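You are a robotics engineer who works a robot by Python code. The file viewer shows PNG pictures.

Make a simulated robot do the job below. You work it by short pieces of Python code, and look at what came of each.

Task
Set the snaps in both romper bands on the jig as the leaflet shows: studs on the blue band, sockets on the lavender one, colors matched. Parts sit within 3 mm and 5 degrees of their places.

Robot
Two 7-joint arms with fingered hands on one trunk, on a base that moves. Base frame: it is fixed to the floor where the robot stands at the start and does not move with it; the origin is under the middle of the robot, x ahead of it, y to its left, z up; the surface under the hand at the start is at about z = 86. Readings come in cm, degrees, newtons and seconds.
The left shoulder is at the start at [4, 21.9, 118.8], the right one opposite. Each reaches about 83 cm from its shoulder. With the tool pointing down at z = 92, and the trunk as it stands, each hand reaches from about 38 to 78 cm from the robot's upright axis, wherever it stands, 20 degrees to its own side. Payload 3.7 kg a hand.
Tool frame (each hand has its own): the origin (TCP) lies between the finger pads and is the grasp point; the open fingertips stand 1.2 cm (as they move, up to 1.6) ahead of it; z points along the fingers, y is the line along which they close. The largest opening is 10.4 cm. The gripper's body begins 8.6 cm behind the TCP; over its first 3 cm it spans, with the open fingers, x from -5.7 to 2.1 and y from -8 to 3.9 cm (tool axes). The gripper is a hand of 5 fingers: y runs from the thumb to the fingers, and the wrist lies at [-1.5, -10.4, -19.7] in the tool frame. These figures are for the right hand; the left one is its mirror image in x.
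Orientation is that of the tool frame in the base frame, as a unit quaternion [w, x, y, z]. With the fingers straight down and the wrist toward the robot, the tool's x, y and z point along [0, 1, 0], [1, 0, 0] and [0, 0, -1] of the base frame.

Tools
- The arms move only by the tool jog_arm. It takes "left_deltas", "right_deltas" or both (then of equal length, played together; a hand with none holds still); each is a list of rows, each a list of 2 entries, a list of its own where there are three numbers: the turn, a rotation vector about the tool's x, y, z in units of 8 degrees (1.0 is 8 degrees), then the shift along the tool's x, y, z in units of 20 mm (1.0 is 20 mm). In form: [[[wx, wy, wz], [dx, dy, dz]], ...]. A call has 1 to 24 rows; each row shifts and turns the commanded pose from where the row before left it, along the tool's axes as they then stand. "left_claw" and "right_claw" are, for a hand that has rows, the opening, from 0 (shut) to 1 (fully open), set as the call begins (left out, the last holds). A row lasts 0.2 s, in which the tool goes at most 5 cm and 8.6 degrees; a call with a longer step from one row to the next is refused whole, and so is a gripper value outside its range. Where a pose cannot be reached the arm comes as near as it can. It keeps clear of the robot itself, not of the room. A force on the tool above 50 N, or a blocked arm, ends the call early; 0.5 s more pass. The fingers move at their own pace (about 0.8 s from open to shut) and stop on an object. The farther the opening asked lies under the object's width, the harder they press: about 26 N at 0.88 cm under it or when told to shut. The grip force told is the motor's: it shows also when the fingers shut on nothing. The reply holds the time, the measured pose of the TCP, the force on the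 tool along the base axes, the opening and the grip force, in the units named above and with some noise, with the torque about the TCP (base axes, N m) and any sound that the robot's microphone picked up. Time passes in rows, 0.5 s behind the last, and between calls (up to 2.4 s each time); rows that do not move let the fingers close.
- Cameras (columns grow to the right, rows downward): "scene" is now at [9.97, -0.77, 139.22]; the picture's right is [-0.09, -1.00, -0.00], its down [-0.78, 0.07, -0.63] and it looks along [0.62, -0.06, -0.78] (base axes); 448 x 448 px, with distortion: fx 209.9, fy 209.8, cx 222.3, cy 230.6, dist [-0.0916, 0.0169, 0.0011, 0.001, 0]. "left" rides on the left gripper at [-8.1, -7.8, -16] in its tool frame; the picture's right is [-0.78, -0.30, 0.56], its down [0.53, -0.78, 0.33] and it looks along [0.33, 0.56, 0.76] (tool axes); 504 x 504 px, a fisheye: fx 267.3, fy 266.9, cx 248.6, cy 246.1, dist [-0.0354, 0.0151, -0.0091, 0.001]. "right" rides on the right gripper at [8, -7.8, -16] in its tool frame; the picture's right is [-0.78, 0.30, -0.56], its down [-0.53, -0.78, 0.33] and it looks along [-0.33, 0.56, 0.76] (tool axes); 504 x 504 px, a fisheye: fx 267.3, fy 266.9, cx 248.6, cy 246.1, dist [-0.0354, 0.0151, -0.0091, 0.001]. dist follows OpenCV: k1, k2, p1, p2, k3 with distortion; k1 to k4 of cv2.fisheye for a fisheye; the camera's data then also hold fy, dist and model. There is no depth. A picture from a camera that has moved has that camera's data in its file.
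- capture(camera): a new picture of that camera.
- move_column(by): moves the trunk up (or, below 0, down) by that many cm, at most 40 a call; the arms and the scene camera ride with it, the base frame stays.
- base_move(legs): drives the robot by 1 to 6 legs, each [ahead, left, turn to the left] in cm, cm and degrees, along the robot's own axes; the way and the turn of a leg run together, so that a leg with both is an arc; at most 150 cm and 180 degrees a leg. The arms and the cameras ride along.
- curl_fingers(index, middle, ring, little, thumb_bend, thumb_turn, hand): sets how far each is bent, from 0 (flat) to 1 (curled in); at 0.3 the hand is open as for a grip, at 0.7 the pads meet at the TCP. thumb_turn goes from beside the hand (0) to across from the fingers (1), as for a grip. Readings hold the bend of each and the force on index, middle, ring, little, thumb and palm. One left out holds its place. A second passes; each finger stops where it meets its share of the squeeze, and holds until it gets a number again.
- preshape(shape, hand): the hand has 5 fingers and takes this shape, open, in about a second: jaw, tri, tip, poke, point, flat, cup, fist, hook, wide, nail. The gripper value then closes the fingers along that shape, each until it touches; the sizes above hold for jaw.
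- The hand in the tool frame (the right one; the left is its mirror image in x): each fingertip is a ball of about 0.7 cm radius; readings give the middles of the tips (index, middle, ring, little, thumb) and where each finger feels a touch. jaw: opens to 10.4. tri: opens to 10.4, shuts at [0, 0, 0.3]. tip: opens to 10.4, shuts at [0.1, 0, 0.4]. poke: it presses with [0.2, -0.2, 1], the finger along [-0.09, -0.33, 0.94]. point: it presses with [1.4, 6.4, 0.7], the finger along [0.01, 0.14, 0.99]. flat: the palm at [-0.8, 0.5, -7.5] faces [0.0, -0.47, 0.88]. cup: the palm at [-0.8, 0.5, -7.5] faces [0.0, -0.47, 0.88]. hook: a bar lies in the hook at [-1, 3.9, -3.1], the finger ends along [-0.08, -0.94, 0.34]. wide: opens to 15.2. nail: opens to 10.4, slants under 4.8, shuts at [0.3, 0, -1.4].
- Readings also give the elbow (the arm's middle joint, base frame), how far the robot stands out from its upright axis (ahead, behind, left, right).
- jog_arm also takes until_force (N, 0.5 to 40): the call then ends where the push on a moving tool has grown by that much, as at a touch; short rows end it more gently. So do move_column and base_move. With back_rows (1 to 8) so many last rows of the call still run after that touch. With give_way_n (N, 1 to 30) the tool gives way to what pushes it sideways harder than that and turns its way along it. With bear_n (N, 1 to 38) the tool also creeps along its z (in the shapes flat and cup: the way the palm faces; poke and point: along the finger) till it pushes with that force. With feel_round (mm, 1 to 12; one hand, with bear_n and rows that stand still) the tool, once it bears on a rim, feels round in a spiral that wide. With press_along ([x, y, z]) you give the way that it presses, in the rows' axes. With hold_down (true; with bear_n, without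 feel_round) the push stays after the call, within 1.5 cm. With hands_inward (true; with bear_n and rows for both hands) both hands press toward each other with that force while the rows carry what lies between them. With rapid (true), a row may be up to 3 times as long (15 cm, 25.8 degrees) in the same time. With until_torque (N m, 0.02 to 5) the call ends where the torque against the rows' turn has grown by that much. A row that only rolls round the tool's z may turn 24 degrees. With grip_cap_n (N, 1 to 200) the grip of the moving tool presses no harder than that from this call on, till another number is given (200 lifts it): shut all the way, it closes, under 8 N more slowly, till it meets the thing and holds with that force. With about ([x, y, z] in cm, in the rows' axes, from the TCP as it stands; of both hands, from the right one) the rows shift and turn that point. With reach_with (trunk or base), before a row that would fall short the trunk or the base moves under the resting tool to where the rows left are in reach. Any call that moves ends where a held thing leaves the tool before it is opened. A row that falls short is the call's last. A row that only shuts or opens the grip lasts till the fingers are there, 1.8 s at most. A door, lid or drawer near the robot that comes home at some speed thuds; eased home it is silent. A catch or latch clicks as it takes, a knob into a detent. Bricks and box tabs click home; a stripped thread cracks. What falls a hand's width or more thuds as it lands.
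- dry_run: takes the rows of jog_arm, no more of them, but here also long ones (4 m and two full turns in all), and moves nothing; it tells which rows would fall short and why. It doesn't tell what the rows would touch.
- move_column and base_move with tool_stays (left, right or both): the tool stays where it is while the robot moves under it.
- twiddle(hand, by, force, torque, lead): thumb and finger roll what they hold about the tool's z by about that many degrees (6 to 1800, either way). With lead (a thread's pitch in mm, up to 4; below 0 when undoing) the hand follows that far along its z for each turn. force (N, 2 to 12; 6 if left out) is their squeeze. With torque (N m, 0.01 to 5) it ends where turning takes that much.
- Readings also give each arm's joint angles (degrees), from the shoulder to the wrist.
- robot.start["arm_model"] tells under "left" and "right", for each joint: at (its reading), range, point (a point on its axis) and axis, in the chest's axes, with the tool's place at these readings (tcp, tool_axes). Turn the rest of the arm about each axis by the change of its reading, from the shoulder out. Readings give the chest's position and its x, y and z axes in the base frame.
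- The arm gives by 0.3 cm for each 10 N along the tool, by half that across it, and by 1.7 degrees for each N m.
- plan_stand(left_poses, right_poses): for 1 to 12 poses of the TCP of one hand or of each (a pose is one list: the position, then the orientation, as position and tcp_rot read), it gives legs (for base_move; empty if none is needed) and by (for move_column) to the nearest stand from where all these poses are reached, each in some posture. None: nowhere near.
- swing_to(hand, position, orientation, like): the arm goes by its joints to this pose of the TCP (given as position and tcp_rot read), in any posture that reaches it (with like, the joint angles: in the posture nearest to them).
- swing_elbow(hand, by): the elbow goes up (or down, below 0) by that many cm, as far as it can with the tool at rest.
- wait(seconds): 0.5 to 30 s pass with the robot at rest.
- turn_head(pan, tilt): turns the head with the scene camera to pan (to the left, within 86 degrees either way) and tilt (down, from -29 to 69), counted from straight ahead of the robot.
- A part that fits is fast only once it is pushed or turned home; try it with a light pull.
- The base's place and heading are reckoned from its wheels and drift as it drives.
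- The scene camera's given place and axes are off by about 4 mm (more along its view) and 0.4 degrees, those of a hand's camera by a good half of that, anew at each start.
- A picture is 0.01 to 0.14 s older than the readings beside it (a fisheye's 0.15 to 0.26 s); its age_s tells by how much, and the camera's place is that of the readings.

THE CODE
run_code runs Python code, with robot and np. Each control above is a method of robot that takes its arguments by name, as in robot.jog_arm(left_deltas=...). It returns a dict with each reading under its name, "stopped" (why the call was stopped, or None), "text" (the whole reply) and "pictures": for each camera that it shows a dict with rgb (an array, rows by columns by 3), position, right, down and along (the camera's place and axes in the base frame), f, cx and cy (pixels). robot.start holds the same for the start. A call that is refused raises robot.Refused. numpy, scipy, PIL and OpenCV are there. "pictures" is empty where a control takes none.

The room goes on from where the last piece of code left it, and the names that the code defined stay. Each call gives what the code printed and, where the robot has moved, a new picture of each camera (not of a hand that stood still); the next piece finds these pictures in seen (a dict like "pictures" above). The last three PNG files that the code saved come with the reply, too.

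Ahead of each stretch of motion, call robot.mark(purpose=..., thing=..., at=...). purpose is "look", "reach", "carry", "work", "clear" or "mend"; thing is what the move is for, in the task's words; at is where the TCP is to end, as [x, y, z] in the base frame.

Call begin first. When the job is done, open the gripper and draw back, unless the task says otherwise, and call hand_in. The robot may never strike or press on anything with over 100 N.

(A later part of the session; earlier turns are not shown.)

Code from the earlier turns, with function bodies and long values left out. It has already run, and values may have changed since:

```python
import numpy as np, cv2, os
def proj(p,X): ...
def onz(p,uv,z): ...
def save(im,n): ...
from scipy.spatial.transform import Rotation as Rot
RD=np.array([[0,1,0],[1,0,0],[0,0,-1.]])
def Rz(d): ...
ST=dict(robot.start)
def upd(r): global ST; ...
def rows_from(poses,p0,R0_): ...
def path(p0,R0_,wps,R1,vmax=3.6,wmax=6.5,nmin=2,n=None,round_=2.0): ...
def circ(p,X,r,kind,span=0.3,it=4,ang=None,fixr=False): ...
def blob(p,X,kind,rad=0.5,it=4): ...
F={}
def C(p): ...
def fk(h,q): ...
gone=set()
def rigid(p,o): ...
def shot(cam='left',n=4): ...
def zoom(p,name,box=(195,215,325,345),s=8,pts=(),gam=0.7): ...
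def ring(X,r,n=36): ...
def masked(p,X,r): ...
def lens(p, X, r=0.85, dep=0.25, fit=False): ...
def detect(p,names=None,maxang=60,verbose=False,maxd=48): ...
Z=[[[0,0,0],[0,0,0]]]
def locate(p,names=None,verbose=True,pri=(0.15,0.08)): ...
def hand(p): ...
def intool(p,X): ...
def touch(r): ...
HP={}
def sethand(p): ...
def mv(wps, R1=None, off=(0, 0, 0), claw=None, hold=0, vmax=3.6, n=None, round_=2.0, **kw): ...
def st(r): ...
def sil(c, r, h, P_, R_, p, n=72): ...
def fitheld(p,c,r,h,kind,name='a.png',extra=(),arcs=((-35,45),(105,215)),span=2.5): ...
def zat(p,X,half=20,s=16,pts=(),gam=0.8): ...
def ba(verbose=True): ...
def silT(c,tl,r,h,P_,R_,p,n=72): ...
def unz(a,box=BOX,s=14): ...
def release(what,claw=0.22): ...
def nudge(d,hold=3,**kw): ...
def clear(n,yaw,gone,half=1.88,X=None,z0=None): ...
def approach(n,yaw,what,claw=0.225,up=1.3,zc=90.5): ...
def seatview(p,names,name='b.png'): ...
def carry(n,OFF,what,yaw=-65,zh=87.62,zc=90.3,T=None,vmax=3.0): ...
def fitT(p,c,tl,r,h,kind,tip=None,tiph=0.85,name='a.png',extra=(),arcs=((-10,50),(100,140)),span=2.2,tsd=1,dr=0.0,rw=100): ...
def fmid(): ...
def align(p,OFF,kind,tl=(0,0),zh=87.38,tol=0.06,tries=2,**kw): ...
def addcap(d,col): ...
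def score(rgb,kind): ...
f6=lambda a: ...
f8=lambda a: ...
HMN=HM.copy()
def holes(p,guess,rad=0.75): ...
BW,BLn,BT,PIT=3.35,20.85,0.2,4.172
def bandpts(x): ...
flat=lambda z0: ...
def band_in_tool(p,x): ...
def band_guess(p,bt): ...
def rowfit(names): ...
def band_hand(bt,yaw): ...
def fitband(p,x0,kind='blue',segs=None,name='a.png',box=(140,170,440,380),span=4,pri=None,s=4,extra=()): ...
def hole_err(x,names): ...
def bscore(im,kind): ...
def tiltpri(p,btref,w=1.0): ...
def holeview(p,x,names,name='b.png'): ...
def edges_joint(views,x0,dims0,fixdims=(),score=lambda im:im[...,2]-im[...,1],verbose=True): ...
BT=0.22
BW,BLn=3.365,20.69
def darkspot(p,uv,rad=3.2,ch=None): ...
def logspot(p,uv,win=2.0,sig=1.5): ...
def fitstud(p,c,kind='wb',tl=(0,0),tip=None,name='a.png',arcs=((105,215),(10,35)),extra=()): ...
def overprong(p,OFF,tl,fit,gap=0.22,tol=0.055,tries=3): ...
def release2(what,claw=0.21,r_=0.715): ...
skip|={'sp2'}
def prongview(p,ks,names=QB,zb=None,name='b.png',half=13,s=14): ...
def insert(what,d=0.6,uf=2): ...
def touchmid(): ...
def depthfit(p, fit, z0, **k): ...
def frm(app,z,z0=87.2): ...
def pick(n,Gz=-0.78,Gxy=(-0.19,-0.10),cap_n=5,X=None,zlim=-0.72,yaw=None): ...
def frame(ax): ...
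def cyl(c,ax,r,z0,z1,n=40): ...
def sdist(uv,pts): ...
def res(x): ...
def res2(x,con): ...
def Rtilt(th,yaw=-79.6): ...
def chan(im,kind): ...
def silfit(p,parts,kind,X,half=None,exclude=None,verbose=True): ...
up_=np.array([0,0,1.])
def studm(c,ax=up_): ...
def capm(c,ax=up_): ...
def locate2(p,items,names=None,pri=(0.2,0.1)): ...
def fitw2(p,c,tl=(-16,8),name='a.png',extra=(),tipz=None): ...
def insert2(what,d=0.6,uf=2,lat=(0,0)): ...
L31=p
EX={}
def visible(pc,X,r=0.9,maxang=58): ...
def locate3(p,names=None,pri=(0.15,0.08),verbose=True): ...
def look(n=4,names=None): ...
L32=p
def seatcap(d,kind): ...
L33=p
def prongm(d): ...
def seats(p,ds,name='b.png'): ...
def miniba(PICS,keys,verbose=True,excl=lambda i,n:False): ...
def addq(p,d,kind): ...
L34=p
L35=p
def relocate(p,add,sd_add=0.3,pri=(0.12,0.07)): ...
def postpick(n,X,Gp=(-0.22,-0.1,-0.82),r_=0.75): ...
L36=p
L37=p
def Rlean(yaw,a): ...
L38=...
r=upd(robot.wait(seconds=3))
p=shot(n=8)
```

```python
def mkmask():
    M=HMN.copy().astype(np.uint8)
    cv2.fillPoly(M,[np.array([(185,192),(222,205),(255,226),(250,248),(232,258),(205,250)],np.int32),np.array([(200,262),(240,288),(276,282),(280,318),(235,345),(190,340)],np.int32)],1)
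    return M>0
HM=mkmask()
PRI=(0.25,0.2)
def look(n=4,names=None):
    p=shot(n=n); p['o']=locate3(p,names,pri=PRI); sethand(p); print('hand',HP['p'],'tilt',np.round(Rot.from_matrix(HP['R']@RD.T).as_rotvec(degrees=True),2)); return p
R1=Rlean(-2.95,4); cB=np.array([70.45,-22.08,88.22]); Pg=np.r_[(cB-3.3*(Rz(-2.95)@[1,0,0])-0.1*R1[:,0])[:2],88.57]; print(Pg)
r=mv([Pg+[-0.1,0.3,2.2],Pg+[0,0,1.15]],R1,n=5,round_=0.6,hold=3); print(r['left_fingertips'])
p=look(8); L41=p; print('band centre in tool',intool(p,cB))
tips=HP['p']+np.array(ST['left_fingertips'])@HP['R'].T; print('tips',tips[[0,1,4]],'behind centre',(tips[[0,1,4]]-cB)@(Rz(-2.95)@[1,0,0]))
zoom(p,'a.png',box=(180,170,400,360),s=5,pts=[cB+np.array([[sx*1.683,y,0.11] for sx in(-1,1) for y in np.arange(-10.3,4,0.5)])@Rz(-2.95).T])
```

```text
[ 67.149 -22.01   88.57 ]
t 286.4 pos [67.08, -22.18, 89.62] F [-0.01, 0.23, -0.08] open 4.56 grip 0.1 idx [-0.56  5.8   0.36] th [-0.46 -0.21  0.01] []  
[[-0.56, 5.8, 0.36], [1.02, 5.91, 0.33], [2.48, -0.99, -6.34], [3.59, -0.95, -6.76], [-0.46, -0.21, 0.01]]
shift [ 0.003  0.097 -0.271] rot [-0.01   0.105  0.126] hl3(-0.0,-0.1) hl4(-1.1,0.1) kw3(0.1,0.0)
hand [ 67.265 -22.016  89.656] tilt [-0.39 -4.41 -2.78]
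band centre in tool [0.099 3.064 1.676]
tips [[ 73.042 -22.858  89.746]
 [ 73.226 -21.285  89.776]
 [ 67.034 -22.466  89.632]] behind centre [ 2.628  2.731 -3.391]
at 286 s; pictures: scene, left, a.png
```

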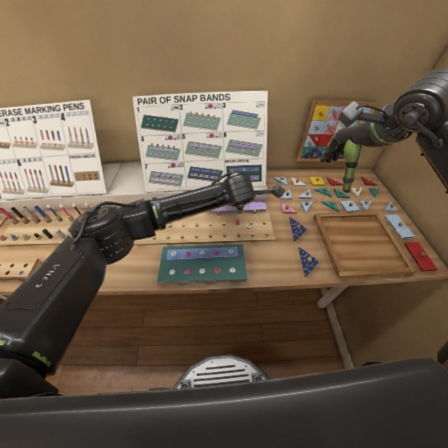

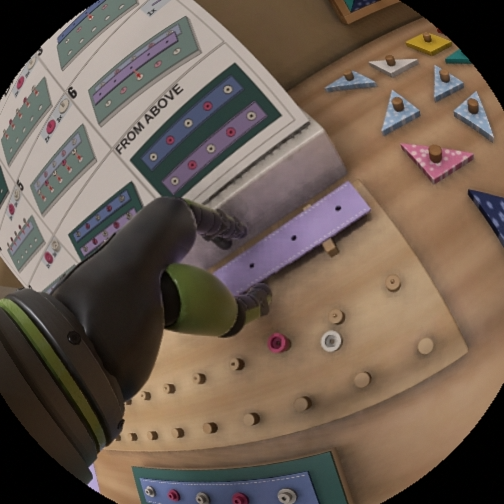

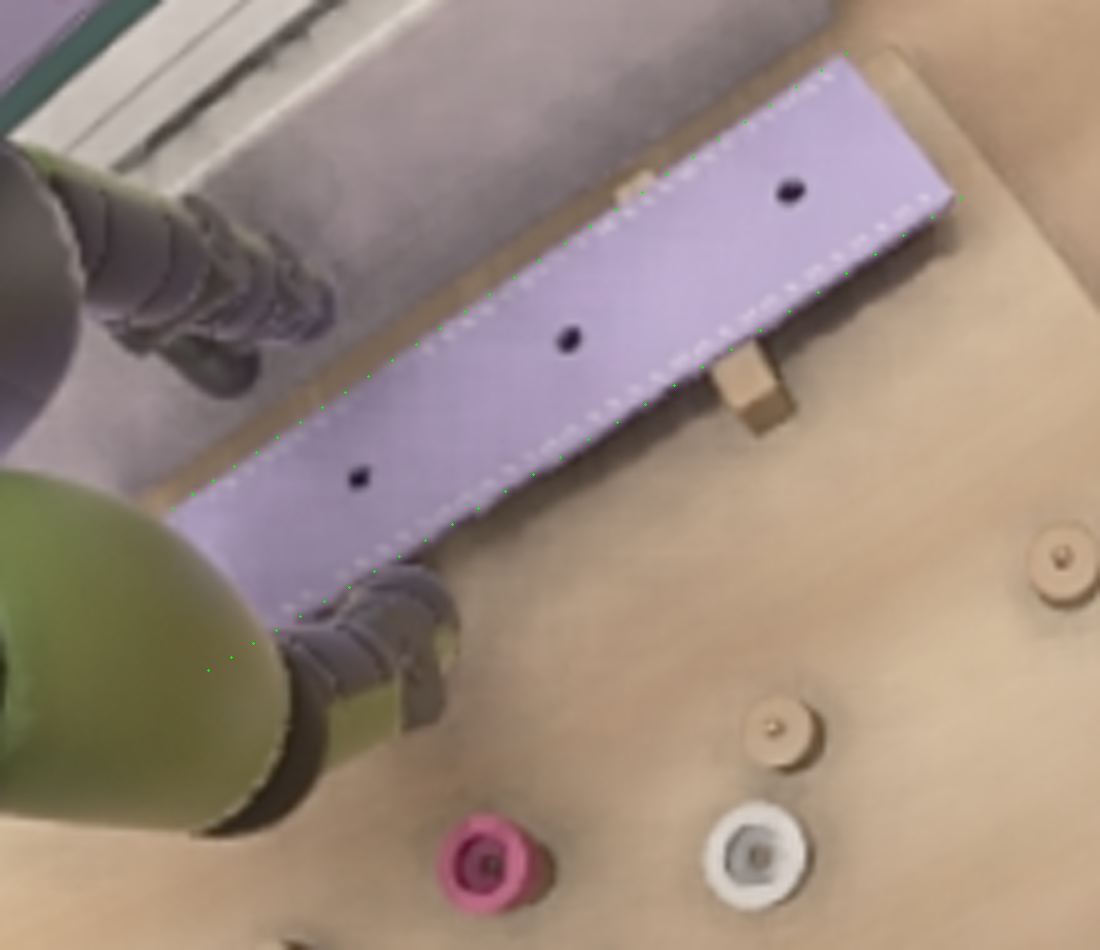

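```python
def addons(p,holes_=('hl2',),studs=('S0','S1','S2','S3','S4'),parts=('kp2',)):
    pc=C(p); add=[]
    for n in holes_:
        Y,c=blob(pc,F[n][0],'hole',0.6); Y,c=blob(pc,Y,'hole',0.45); add.append((n,F[n][0],proj(pc,Y)[0]))
    for n in parts:
        Y,rf,e=circ(pc,F[n][0],F[n][2],F[n][1],span=0.4,it=5); print(n,rf,e)
        if e<0.05: add.append((n,F[n][0],proj(pc,Y)[0]))
    for n in studs:
        c,md,kind=EX[n]; uv=proj(pc,np.vstack(md(c)))
        if uv.max()<503.5 and not visible(pc,c):
            u,x=silfit(p,md(c),kind,c)
            if abs(x[4])<0.8: add.append((n,c,u))
    return add
relocate(p,addons(p),sd_add=0.25,pri=PRI); relocate(p,addons(p),sd_add=0.25,pri=PRI)
tips=HP['p']+np.array(ST['left_fingertips'])@HP['R'].T; print('tips',tips[[0,1,4]],'behind centre',(tips[[0,1,4]]-cB)@(Rz(-2.95)@[1,0,0]))
# ledge edge: project candidate lines
u_=Rz(-2.95)
lines=[np.array([[70.45,-22.08,0]])+np.array([[d,y,z] for y in np.arange(-11,2,0.4)])@u_.T for d,z in ((4.15,92.1),(4.15,87.09))]
a=zoom(p,None,box=(170,100,400,300),s=4,pts=lines); b=zoom(L38,None,box=(170,100,400,300),s=4,pts=lines); save(np.vstack([a,b]),'a.png')
```

```text
kp2 0.740390324144744 0.01756678951816005
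shift [-0.012 -0.02  -0.235] rot [-0.16  -0.082  0.313] hl3(0.2,-0.2) hl4(-0.7,0.0) kw3(0.4,0.2) hl2(0.5,-0.3) kp2(-0.0,0.4) S0(-0.2,-0.1) S1(-0.1,-0.3) hand [ 67.23  -22.052  89.719]
kp2 0.7441828482631575 0.01786620442357772
shift [-0.012 -0.02  -0.235] rot [-0.16  -0.082  0.313] hl3(0.2,-0.2) hl4(-0.7,0.0) kw3(0.4,0.2) hl2(0.5,-0.3) kp2(-0.0,0.4) S0(-0.2,-0.1) S1(-0.1,-0.3) hand [ 67.23  -22.052  89.719]
tips [[ 73.007 -22.892  89.798]
 [ 73.19  -21.319  89.837]
 [ 66.999 -22.501  89.693]] behind centre [ 2.595  2.698 -3.424]
at 286 s; pictures: a.png
```

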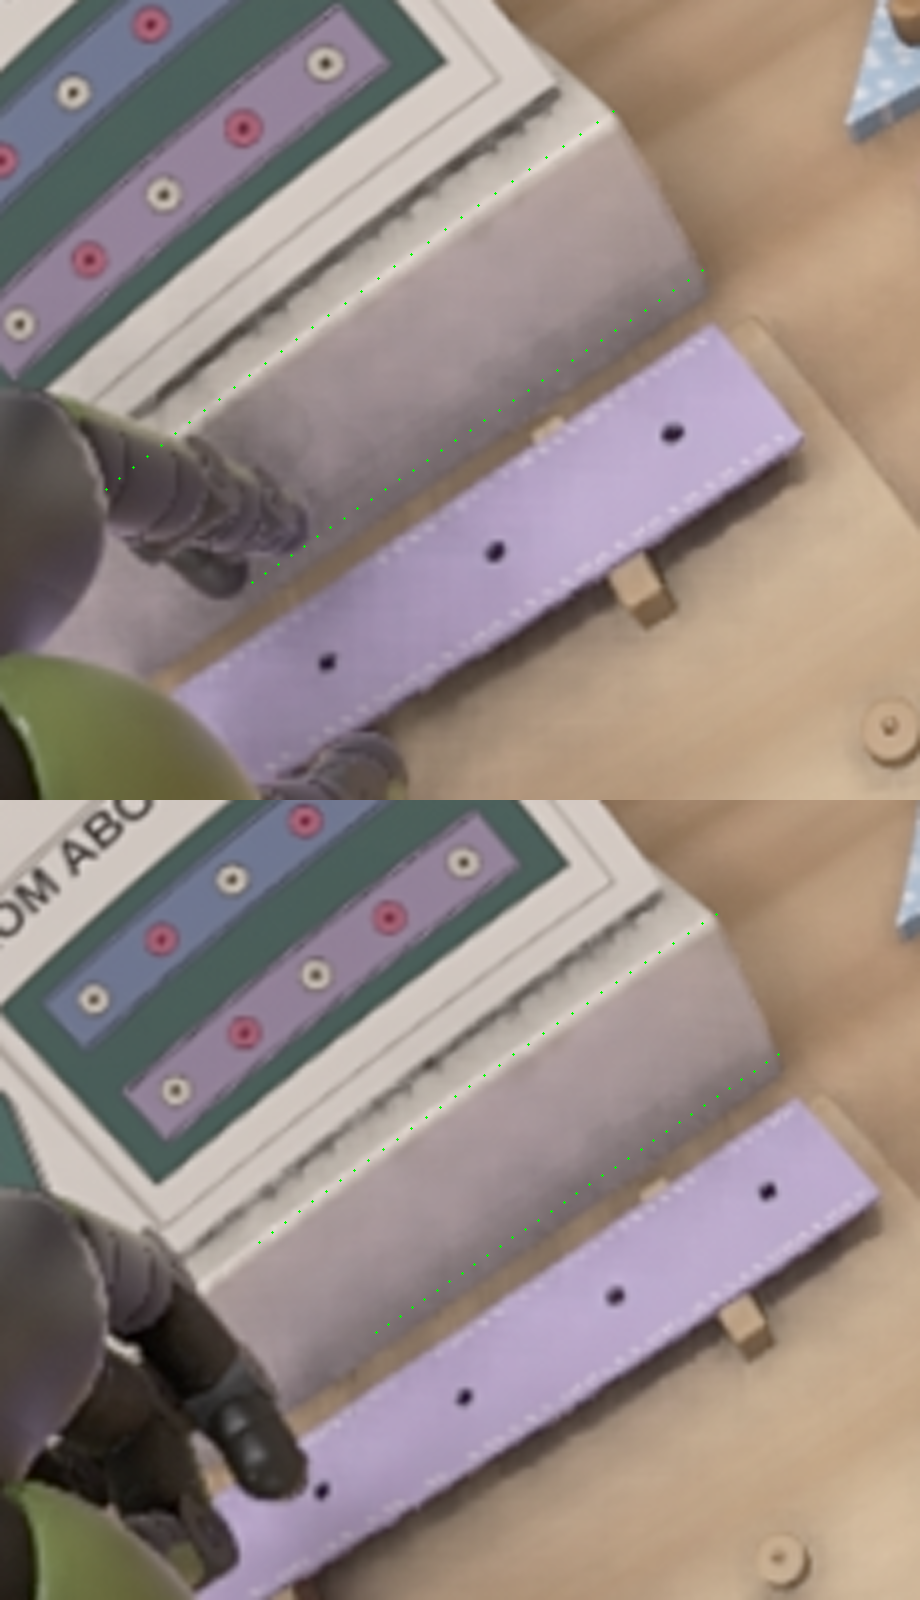

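```python
r=mv([HP['p']+[-0.03,0,-1.24]],None,n=4,hold=3,until_force=2); print(r['left_fingertips'],r['left_finger forces'])
p=shot(n=8); L42=p; p['o']=locate3(p,pri=PRI,verbose=False); relocate(p,addons(p),sd_add=0.25,pri=PRI)
tips=HP['p']+np.array(ST['left_fingertips'])@HP['R'].T; print('tips',tips[[0,1,4]],'behind centre',(tips[[0,1,4]]-cB)@(Rz(-2.95)@[1,0,0]))
zoom(p,'a.png',box=(180,170,400,360),s=5,pts=[cB+np.array([[sx*1.683,y,0.11] for sx in(-1,1) for y in np.arange(-10.3,4,0.5)])@Rz(-2.95).T])
```

```text
t 288.0 pos [67.16, -22.07, 88.35] F [-0.17, 0.0, -0.25] open 4.56 grip 0.1 idx [-0.56  5.8   0.36] th [-0.46 -0.21  0.01] []  
[[-0.56, 5.8, 0.36], [1.02, 5.91, 0.33], [2.48, -0.99, -6.34], [3.59, -0.95, -6.76], [-0.46, -0.21, 0.01]] [0.1, 0.1, 0.0, 0.1, 0.1, 0.1]
kp2 0.7332216170803529 0.018233932909865774
shift [ 0.005  0.145 -0.202] rot [-0.25  -0.165  0.237] hl3(0.2,-0.1) hl4(-0.6,0.1) kw3(0.3,0.2) hl2(0.7,-0.8) kp2(-0.2,0.4) S0(-0.1,-0.3) hand [ 67.184 -21.958  88.529]
tips [[ 72.961 -22.797  88.603]
 [ 73.144 -21.224  88.64 ]
 [ 66.953 -22.407  88.503]] behind centre [ 2.544  2.647 -3.475]
at 288 s; pictures: scene, left, a.png
```

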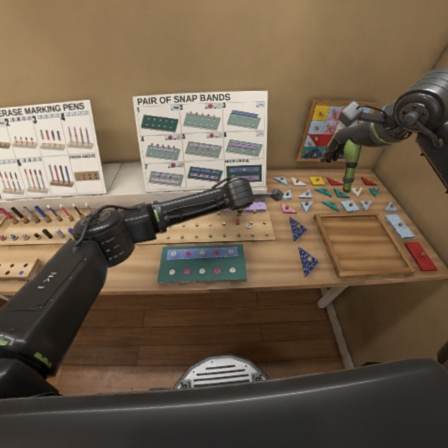

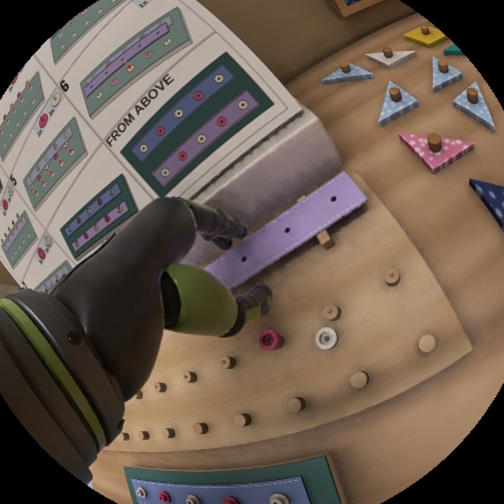

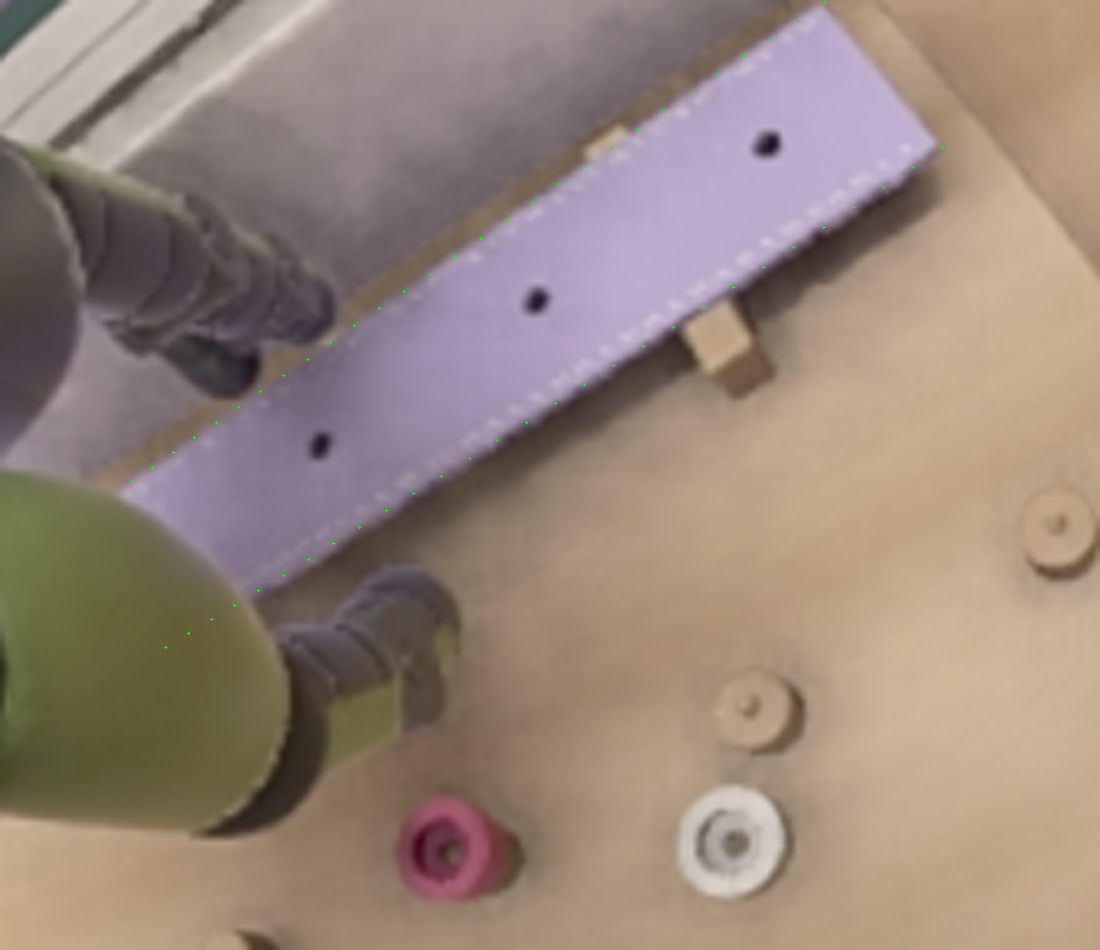

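```python
r=upd(robot.curl_fingers(index=0.52,middle=0.52,hand='left')); st(r); print(r['left_fingertips'],r['left_bend'],r['left_finger forces'])
if sum(r['left_finger forces'][:2])<4:
    r=upd(robot.wait(seconds=1.5)); st(r); print(r['left_fingertips'],r['left_bend'],r['left_finger forces'])
gone.add('hl')
p=shot(n=8); L43=p; p['dp']=L42['dp']; p['o']=locate3(p,pri=PRI,verbose=False); relocate(p,addons(p,holes_=()),sd_add=0.25,pri=PRI)
zoom(p,'a.png',box=(180,170,400,360),s=5)
```

```text
t 289.3 pos [67.15, -22.08, 88.4] F [-0.03, -0.05, 0.39] open 3.26 grip 3.4 idx [-0.6   4.27  0.65] th [-0.53 -0.5   0.06] ['left_touch: [-, [1.07, 3.33, 0.47], -, -, [-0.48, 0.05, 0.33]]']  
[[-0.6, 4.27, 0.65], [1.22, 3.78, 0.39], [2.48, -0.99, -6.34], [3.59, -0.95, -6.76], [-0.53, -0.5, 0.06]] [0.41, 0.46, 1.0, 1.0, 0.7, 1.0] [0.0, 3.3, 0.0, 0.0, 3.4, 0.1]
t 290.8 pos [67.15, -22.01, 88.46] F [-0.22, 0.16, 1.37] open 3.14 grip 4.9 idx [-0.6   4.27  0.65] th [-0.63 -0.41  0.11] ['left_touch: [[-0.66, 3.62, 0.55], [1.04, 3.31, 0.53], -, -, [-0.51, 0.11, 0.34]]']  
[[-0.6, 4.27, 0.65], [1.06, 3.78, 0.33], [2.48, -0.99, -6.34], [3.59, -0.95, -6.76], [-0.63, -0.41, 0.11]] [0.42, 0.46, 1.0, 1.0, 0.71, 1.0] [0.7, 4.3, 0.0, 0.1, 5.3, 0.0]
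kp2 0.7445160402295795 0.01633137390546157
shift [ 0.024  0.145 -0.129] rot [-0.26  -0.119  0.074] kw3(0.1,-0.0) kp2(-0.4,0.2) S0(0.1,-0.0) S1(-0.0,-0.2) hand [ 67.188 -21.965  88.64 ]
at 291 s; pictures: scene, left, a.png
```

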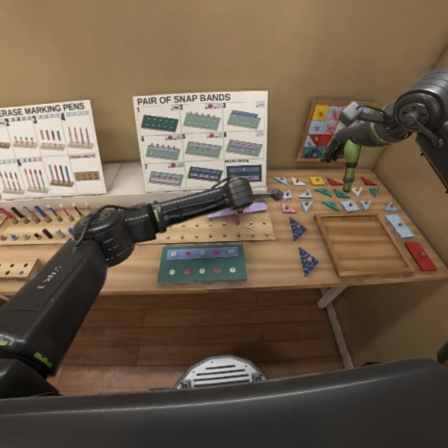

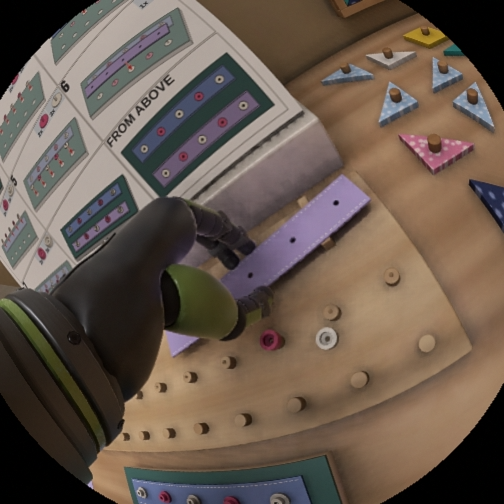

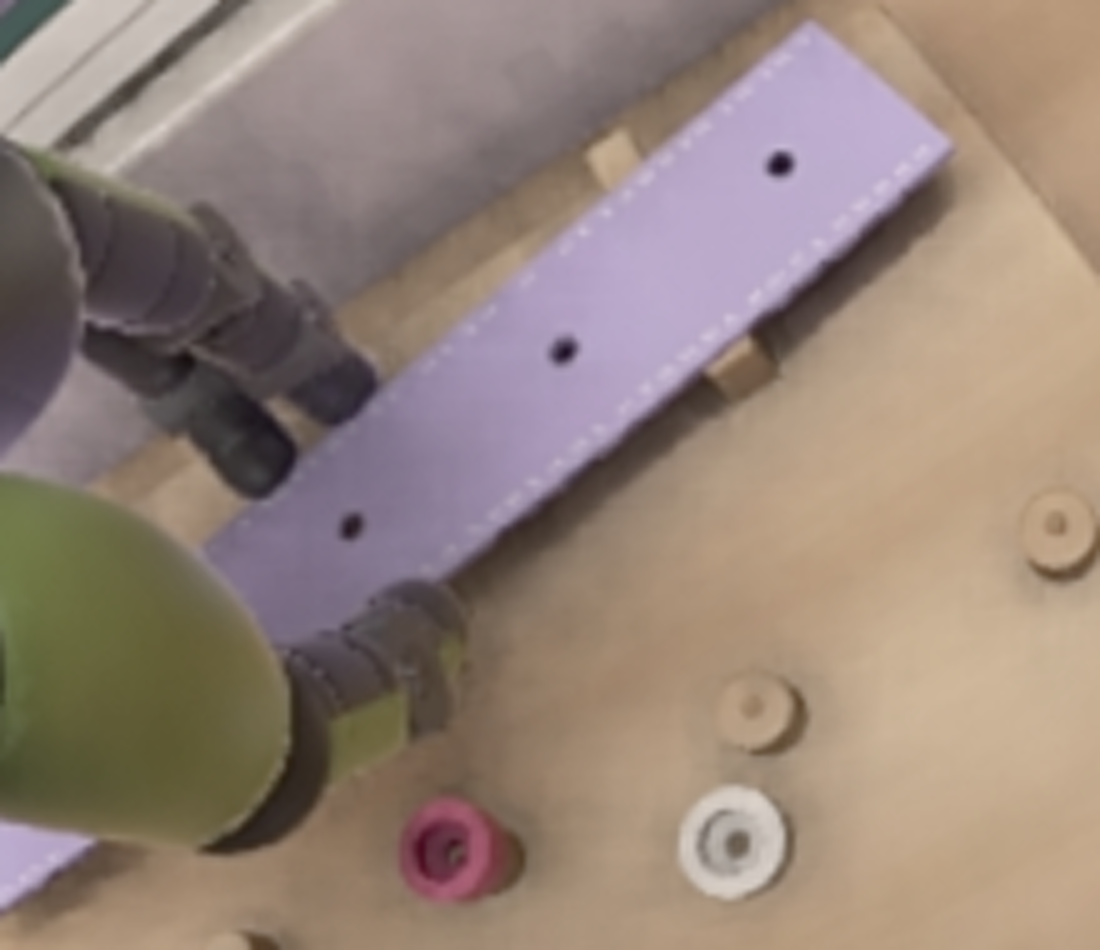

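```python
print(BW,BLn,BT,PIT)
pc=C(p); H3=np.array([onz(pc,np.array(u)/5+[180,170]-0.4,88.33).ravel() for u in ((351,526),(563,350),(780,164))]); print(H3)
d=H3[0]-H3[2]; yawb=-np.degrees(np.arctan2(d[0],d[1])); print(yawb,np.linalg.norm(d)/2)
SEGL={'far':(-10.0,-2.5),'near':(-10.0,-2.5),'end':(-1.3,1.3),'near2':(7.0,10.0),'end2':(-1.4,0.3)}
xb=fitband(p,np.r_[H3[0],0,0,yawb],kind='lav',segs=SEGL,box=(150,160,400,380),pri=lambda z:np.array([z[3]*0.3,z[4]*0.3]))
btl=band_in_tool(p,xb); print(btl)
```

```text
3.365 20.69 0.22 4.172
[[ 68.944 -22.124  88.33 ]
 [ 69.346 -26.242  88.33 ]
 [ 69.76  -30.355  88.33 ]]
5.664318008457449 4.135745422896852
band [ 69.055 -22.043  88.21   -0.067   0.132   5.751] edge res 0.08 hole res [ 0.3   0.28  0.11  0.03 -0.06  0.45]
(array([0.012, 1.831, 0.571]), array([[ 0.147,  0.989, -0.002],
       [ 0.986, -0.146,  0.078],
       [ 0.077, -0.013, -0.997]]))
at 291 s; pictures: a.png
```

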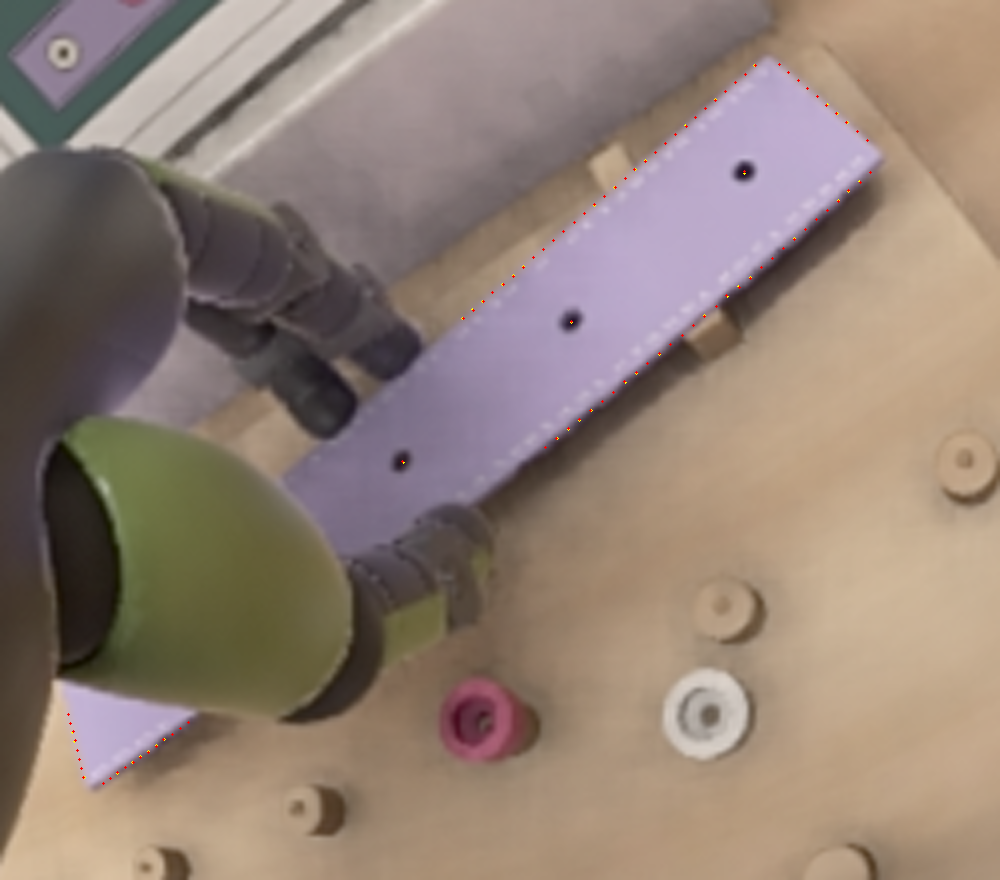

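```python
HMc=HM.copy(); HM=HMN.copy()
for q in (L31,L32,L33,L34,L35,L36,L37): q.pop('ofix',None)
keys=['QF%d'%k for k in range(5)]+['S%d'%k for k in range(5)]
seen_from={'QF4':1,'QF3':2,'QF2':3,'QF1':4,'QF0':9}
PICS=[L31,L32,L33,L34,L35,L36,L37]
Xq=miniba(PICS,keys,excl=lambda i,n:i<seen_from.get(n,0))
HM=HMc
for k in range(5): print(k,Xq[k]-F['F%d'%k][0])
X0=F['F0'][0]+[0,0,0.15]; u,x=silfit(L37,[cyl(X0,up_,0.75,0,0.02)],'white' and 'w',X0,exclude=40); print(x,onz(C(L37),u,X0[2]).ravel()-X0)
```

```text
QF0 [47.345 -1.32  87.746] moved [0. 0. 0.] sd [0.3 0.3 0.3] views 0
QF1 [47.128 -5.509 87.772] moved [0.004 0.02  0.023] sd [0.023 0.036 0.041] views 3
QF2 [46.89  -9.64  87.802] moved [-0.033  0.024  0.051] sd [0.025 0.043 0.046] views 3
QF3 [ 46.742 -13.808  87.761] moved [-0.002  0.01   0.006] sd [0.017 0.022 0.027] views 4
QF4 [ 46.506 -18.03   87.751] moved [ 0.004 -0.026 -0.004] sd [0.018 0.03  0.03 ] views 4
S0 [53.033 -1.619 88.254] moved [ 0.     0.002 -0.01 ] sd [0.014 0.015 0.027] views 3
S1 [52.827 -5.798 88.21 ] moved [-0.003  0.002  0.006] sd [0.014 0.016 0.024] views 3
S2 [52.613 -9.906 88.235] moved [-0.005 -0.002  0.009] sd [0.012 0.013 0.019] views 5
S3 [ 52.421 -14.061  88.194] moved [-0.013  0.022  0.001] sd [0.014 0.018 0.023] views 5
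S4 [ 52.325 -18.26   88.223] moved [0.    0.01  0.007] sd [0.014 0.023 0.026] views 5
cost 24.265925101373924 94
0 [0.  0.  0.1]
1 [-0.004 -0.016  0.123]
2 [-0.033  0.024  0.151]
3 [0.03  0.024 0.106]
4 [ 0.004 -0.026  0.096]
[ 0.172 -0.545  1.323  0.884 -0.8  ] [-0.014 -0.039  0.   ]
at 291 s; pictures: none, as the robot has not moved
```

```python
for k in range(1,5): EX['QF%d'%k][0]=Xq[k].copy()
EX['QF0'][0][:2]+=[-0.01,-0.03]
QF=['qF%d'%k for k in range(5)]
for k in range(5): F[QF[k]]=[np.r_[EX['QF%d'%k][0][:2],87.82],'pink' if k%2 else 'capw',0.75]; skip.add(QF[k])
cR,yR=rowfit(QF); print(cR,yR)
R1=band_hand(btl,yR); print(Rot.from_matrix(R1@RD.T).as_rotvec(degrees=True))
p0,R0_=HP['p'],HP['R']; c0=p0+R0_@btl[0]; cH=np.r_[cR[:2],89.4]
robot.mark(purpose='carry',thing='lavender band',at=[float(v) for v in np.r_[cR[:2],88.4]-R1@btl[0]])
ps=[(p0+[0,0,0.25],R0_),(p0+[0,0,0.8],R0_)]+[(a-A@btl[0],A) for a,A in path(c0+[0,0,0.8],R0_,[[c0[0]-0.3,c0[1],90.9],[cH[0],cH[1],90.9],cH],R1,vmax=2.8,round_=1.4)]
rows=rows_from(ps,p0,R0_); t=robot.dry_run(left_deltas=rows+[[[0,0,0],[0,0,0.55]]])['text']; print(len(rows),t)
if 'every row is in reach' in t:
    r=upd(robot.jog_arm(left_deltas=rows+Z*3)); HP['p'],HP['R']=ps[-1]; st(r); print(r['left_finger forces'],r['left_joint angles'])
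    p=shot(n=8); L44=p; p['dp']=np.zeros(6)
```

```text
[46.92  -9.668 87.82 ] -2.8097313150518555
[ -0.533  -4.44  -11.257]
16 every row is in reach
left fingertips at the last pose, as now bent (base frame): [[49.1, -10.9, 88.2], [49.0, -9.1, 88.4], [44.1, -6.7, 94.6], [44.4, -5.6, 95.0], [44.6, -10.0, 88.3]]
t 294.6 pos [45.0, -9.47, 89.55] F [-0.05, 0.38, 0.06] open 3.08 grip 2.9 idx [-0.56  4.09  0.57] th [-0.44 -0.47  0.06] ['left_touch: [-, [0.99, 2.72, 0.42], -, -, [0.05, -0.53, 0.96]]']  
[0.0, 2.6, 0.0, 0.1, 2.6, 0.1] [67.8, 29.1, -94.5, 134.1, 23.5, -94.2, 91.5]
at 295 s; pictures: scene, left
```

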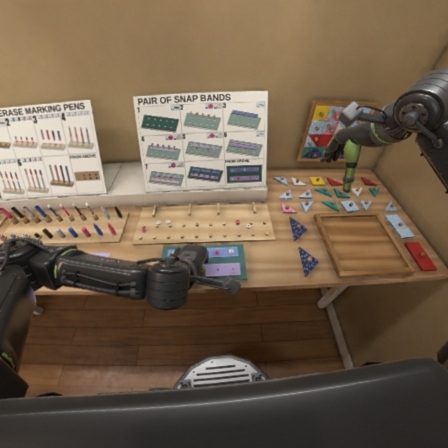

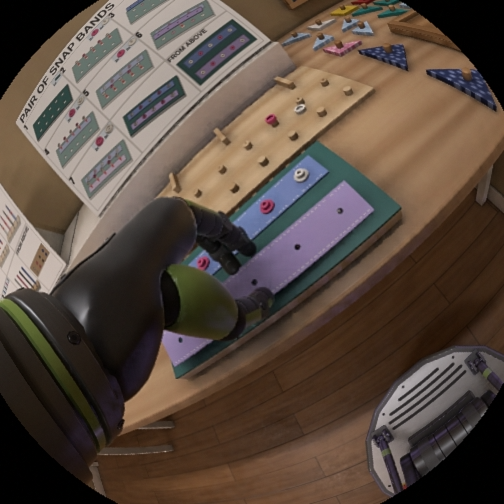

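```python
print(ST['left_fingertips'],ST['left_bend'],ST['left_touch'])
EXQ={k:EX.pop(k) for k in list(EX) if k[0]=='Q'}
p['o']=locate3(p,pri=PRI); sethand(p); print(HP['p'])
g=band_guess(p,btl); print(g)
zoom(p,'b.png',box=(150,160,400,390),s=4,pts=[g[:3]+np.array([[sx*1.683,y,0] for sx in(-1,1) for y in np.arange(-10.3,10.4,0.5)]+[[0,k*PIT,0] for k in range(-2,3)])@bandpts(g)[1].T])
```

```text
[[-0.56, 4.09, 0.57], [0.95, 3.2, 0.39], [2.48, -0.99, -6.34], [3.59, -0.95, -6.76], [-0.44, -0.47, 0.06]] [0.43, 0.51, 1.0, 1.0, 0.71, 1.0] [None, [0.99, 2.72, 0.42], None, None, [0.05, -0.53, 0.96]]
shift [-0.001 -0.069 -0.123] rot [0.003 0.016 0.072] S3(0.1,0.2) S4(-0.1,-0.2)
[45.097 -9.489 89.834]
[46.935 -9.85  89.422 -0.287 -0.384 -2.958]
at 295 s; pictures: b.png
```

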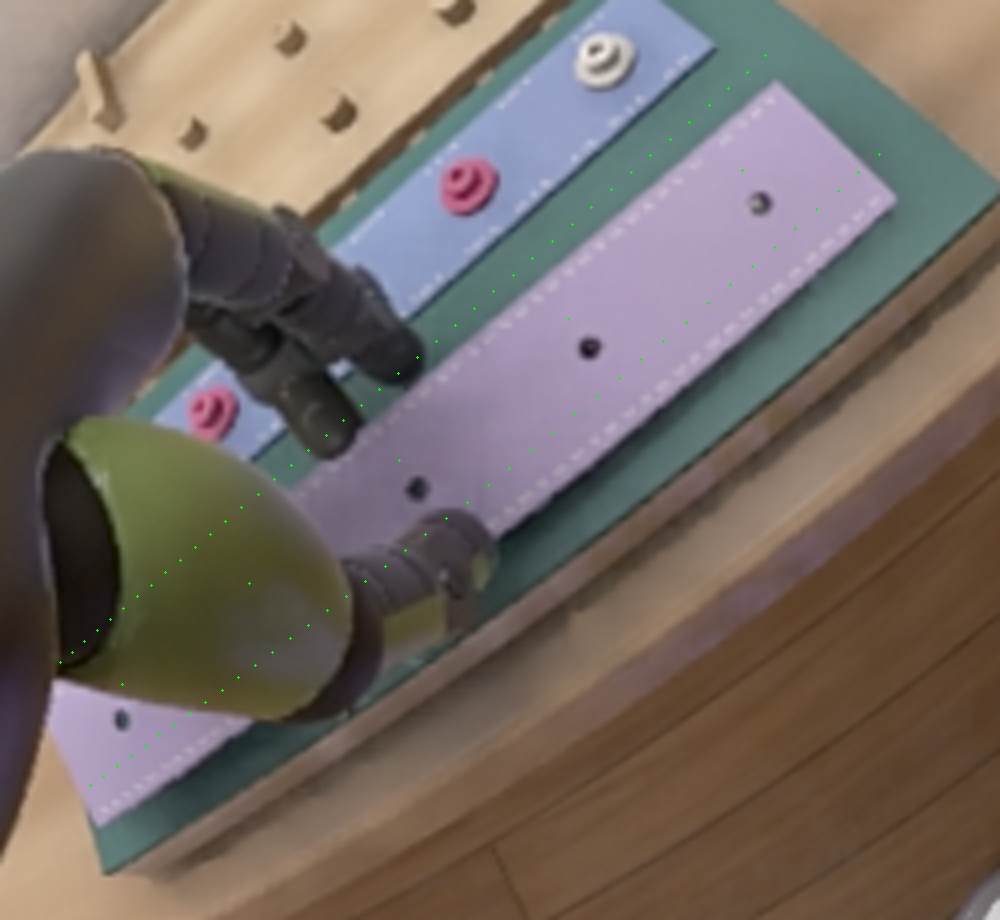

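```python
HMb=HM.copy()
def addS(p,studs=('S1',)):
    add=[]
    for n in studs:
        c,md,kind=EX[n]; u,x=silfit(p,md(c),kind,c); print(n,x)
        if abs(x[4])<0.8: add.append((n,c,u))
    return add
pc=C(p); add=addS(p)
for n in ('kp2','kw3'):
    Y,rf,e=circ(pc,F[n][0],F[n][2],F[n][1],span=0.4,it=5); print(n,Y-F[n][0],rf,e)
relocate(p,add,sd_add=0.4,pri=PRI)
pc=C(p); H3=np.array([onz(pc,np.array(u)/4+[150,160]-0.375,89.2).ravel() for u in ((122,720),(417,489),(589,348),(760,203))]); print(H3)
SEGL={'far':(-10.0,-2.5),'near':(-10.0,-3.0),'end':(-1.3,1.3),'near2':(6.0,10.0),'end2':(-1.4,0.3)}
for tpri in (0.0,1.0):
    xb=fitband(p,np.r_[H3[1],0,-14,-3],kind='lav',segs=SEGL,box=(150,160,400,390),pri=lambda z:np.array([(z[4]+14)*tpri]))
    bt=band_in_tool(p,xb); print(bt); hole_err(xb,QF)
```

```text
S1 [ 0.087 -0.023 -0.038  0.369  0.074]
kp2 [ 0.034 -0.03   0.   ] 0.7848616383864818 0.03865186884717248
kw3 [-0.014 -0.038  0.   ] 0.7533108982797735 0.022899607824180768
shift [-0.012 -0.069 -0.112] rot [0.002 0.014 0.072] S3(0.0,0.2) S4(-0.1,-0.2) S1(0.0,0.0) hand [45.087 -9.489 89.846]
[[ 46.739  -0.995  89.2  ]
 [ 46.312  -9.787  89.2  ]
 [ 46.101 -13.955  89.2  ]
 [ 45.889 -18.001  89.2  ]]
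band [ 46.344  -9.755  89.176   3.607 -15.446  -0.691] edge res 0.06 hole res [0.29 0.17 0.06 0.33 0.12 0.15]
(array([-0.008,  1.224,  0.777]), array([[ 0.169,  0.979, -0.117],
       [ 0.968, -0.188, -0.166],
       [-0.185, -0.085, -0.979]]))
hole-prong [[-0.9, -0.06], [-0.71, -0.07], [-0.49, -0.1], [-0.35, -0.1], [-0.13, -0.04]] bottom above jig [1.68 1.41 1.14 0.88 0.61]
band [ 46.33   -9.742  89.196   3.353 -14.248  -0.751] edge res 0.11 hole res [ 0.12  0.35 -0.09  0.45  0.08  0.13]
(array([0.001, 1.209, 0.755]), array([[ 0.171,  0.979, -0.109],
       [ 0.972, -0.186, -0.147],
       [-0.164, -0.081, -0.983]]))
hole-prong [[-0.9, -0.05], [-0.72, -0.06], [-0.51, -0.09], [-0.38, -0.09], [-0.17, -0.03]] bottom above jig [1.66 1.41 1.16 0.92 0.67]
at 295 s; pictures: a.png
```

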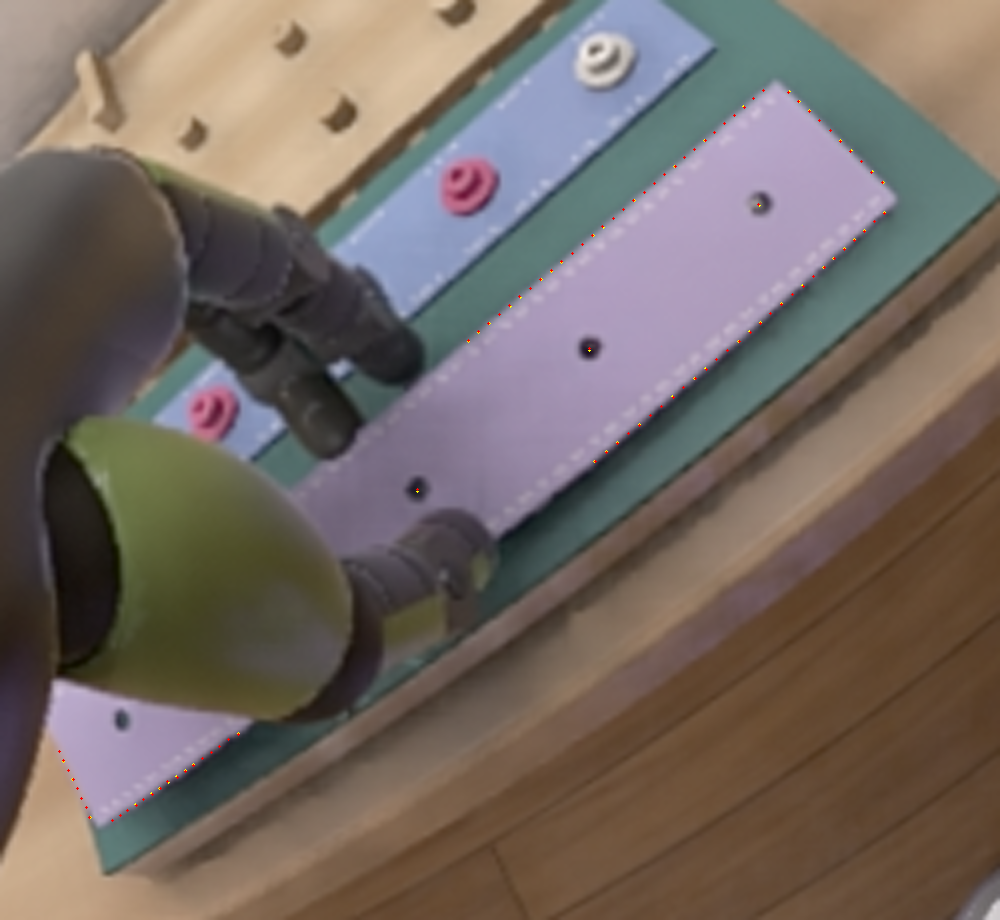

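```python
xb=fitband(p,xb,kind='lav',segs=SEGL,box=(150,160,400,390),pri=lambda z:np.array([(z[4]+14)*0.3]),name=None); bt=band_in_tool(p,xb)
holeview(p,xb,QF,name='c.png')
def band_target(bt,h,roll=-11.4):
    A=Rz(yR)@Rot.from_rotvec([0,roll,0],degrees=True).as_matrix(); R1=A@bt[1].T
    ctop=np.r_[cR[:2],87.82+h]+A@[0,0,BT]
    return ctop,R1
ctop,R1=band_target(bt,1.2)
p0,R0_=HP['p'],HP['R']; c0=p0+R0_@bt[0]
ps=[(p0+[0,0,0.4],R0_)]+[(a-A@bt[0],A) for a,A in path(c0+[0,0,0.4],R0_,[(c0+ctop)/2+[0,0,0.35],ctop],R1,n=4,round_=0.2)]
r=upd(robot.jog_arm(left_deltas=rows_from(ps,p0,R0_)+Z*3)); HP['p'],HP['R']=ps[-1]; st(r); print(r['left_finger forces'])
def lookband(bt,n=8):
    p=shot(n=n); p['o']=locate3(p,pri=PRI,verbose=False); relocate(p,addS(p),sd_add=0.4,pri=PRI)
    x=fitband(p,band_guess(p,bt),kind='lav',segs=SEGL,box=(150,160,400,390),pri=tiltpri(p,bt,0.5)); b2=band_in_tool(p,x); print(b2[0],np.round(Rot.from_matrix(b2[1]@bt[1].T).as_rotvec(degrees=True),2)); hole_err(x,QF); holeview(p,x,QF)
    return p,x,b2
p,xb,bt2=lookband(bt); L45=p
```

```text
band [ 46.34   -9.75   89.183   3.523 -15.044  -0.711] edge res 0.08 hole res [0.23 0.23 0.01 0.37 0.11 0.15]
t 296.3 pos [45.62, -9.2, 89.65] F [-0.08, 0.18, -0.05] open 3.08 grip 2.9 idx [-0.56  4.09  0.57] th [-0.44 -0.47  0.06] ['left_touch: [-, [1.0, 2.7, 0.46], -, -, [0.05, -0.49, 0.99]]']  
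[0.0, 2.7, 0.0, 0.0, 2.6, 0.1]
S1 [ 0.534 -1.894 -0.038  0.361  1.502]
shift [ 0.033  0.058 -0.038] rot [-0.01  -0.018  0.034] S3(0.1,0.1) S4(-0.1,-0.1) hand [45.685 -9.332 89.959]
band [ 46.873  -9.711  89.222   2.769 -11.338  -2.695] edge res 0.07 hole res [ 0.33  0.31  0.1   0.34 -0.3   0.09]
[-0.025  1.221  0.777] [ 0.37  2.79 -0.57]
hole-prong [[-0.07, -0.03], [-0.04, -0.03], [0.03, -0.06], [0.0, -0.06], [0.06, 0.0]] bottom above jig [1.63 1.41 1.19 0.97 0.75]
at 296 s; pictures: scene, left, c.png, a.png, b.png
```

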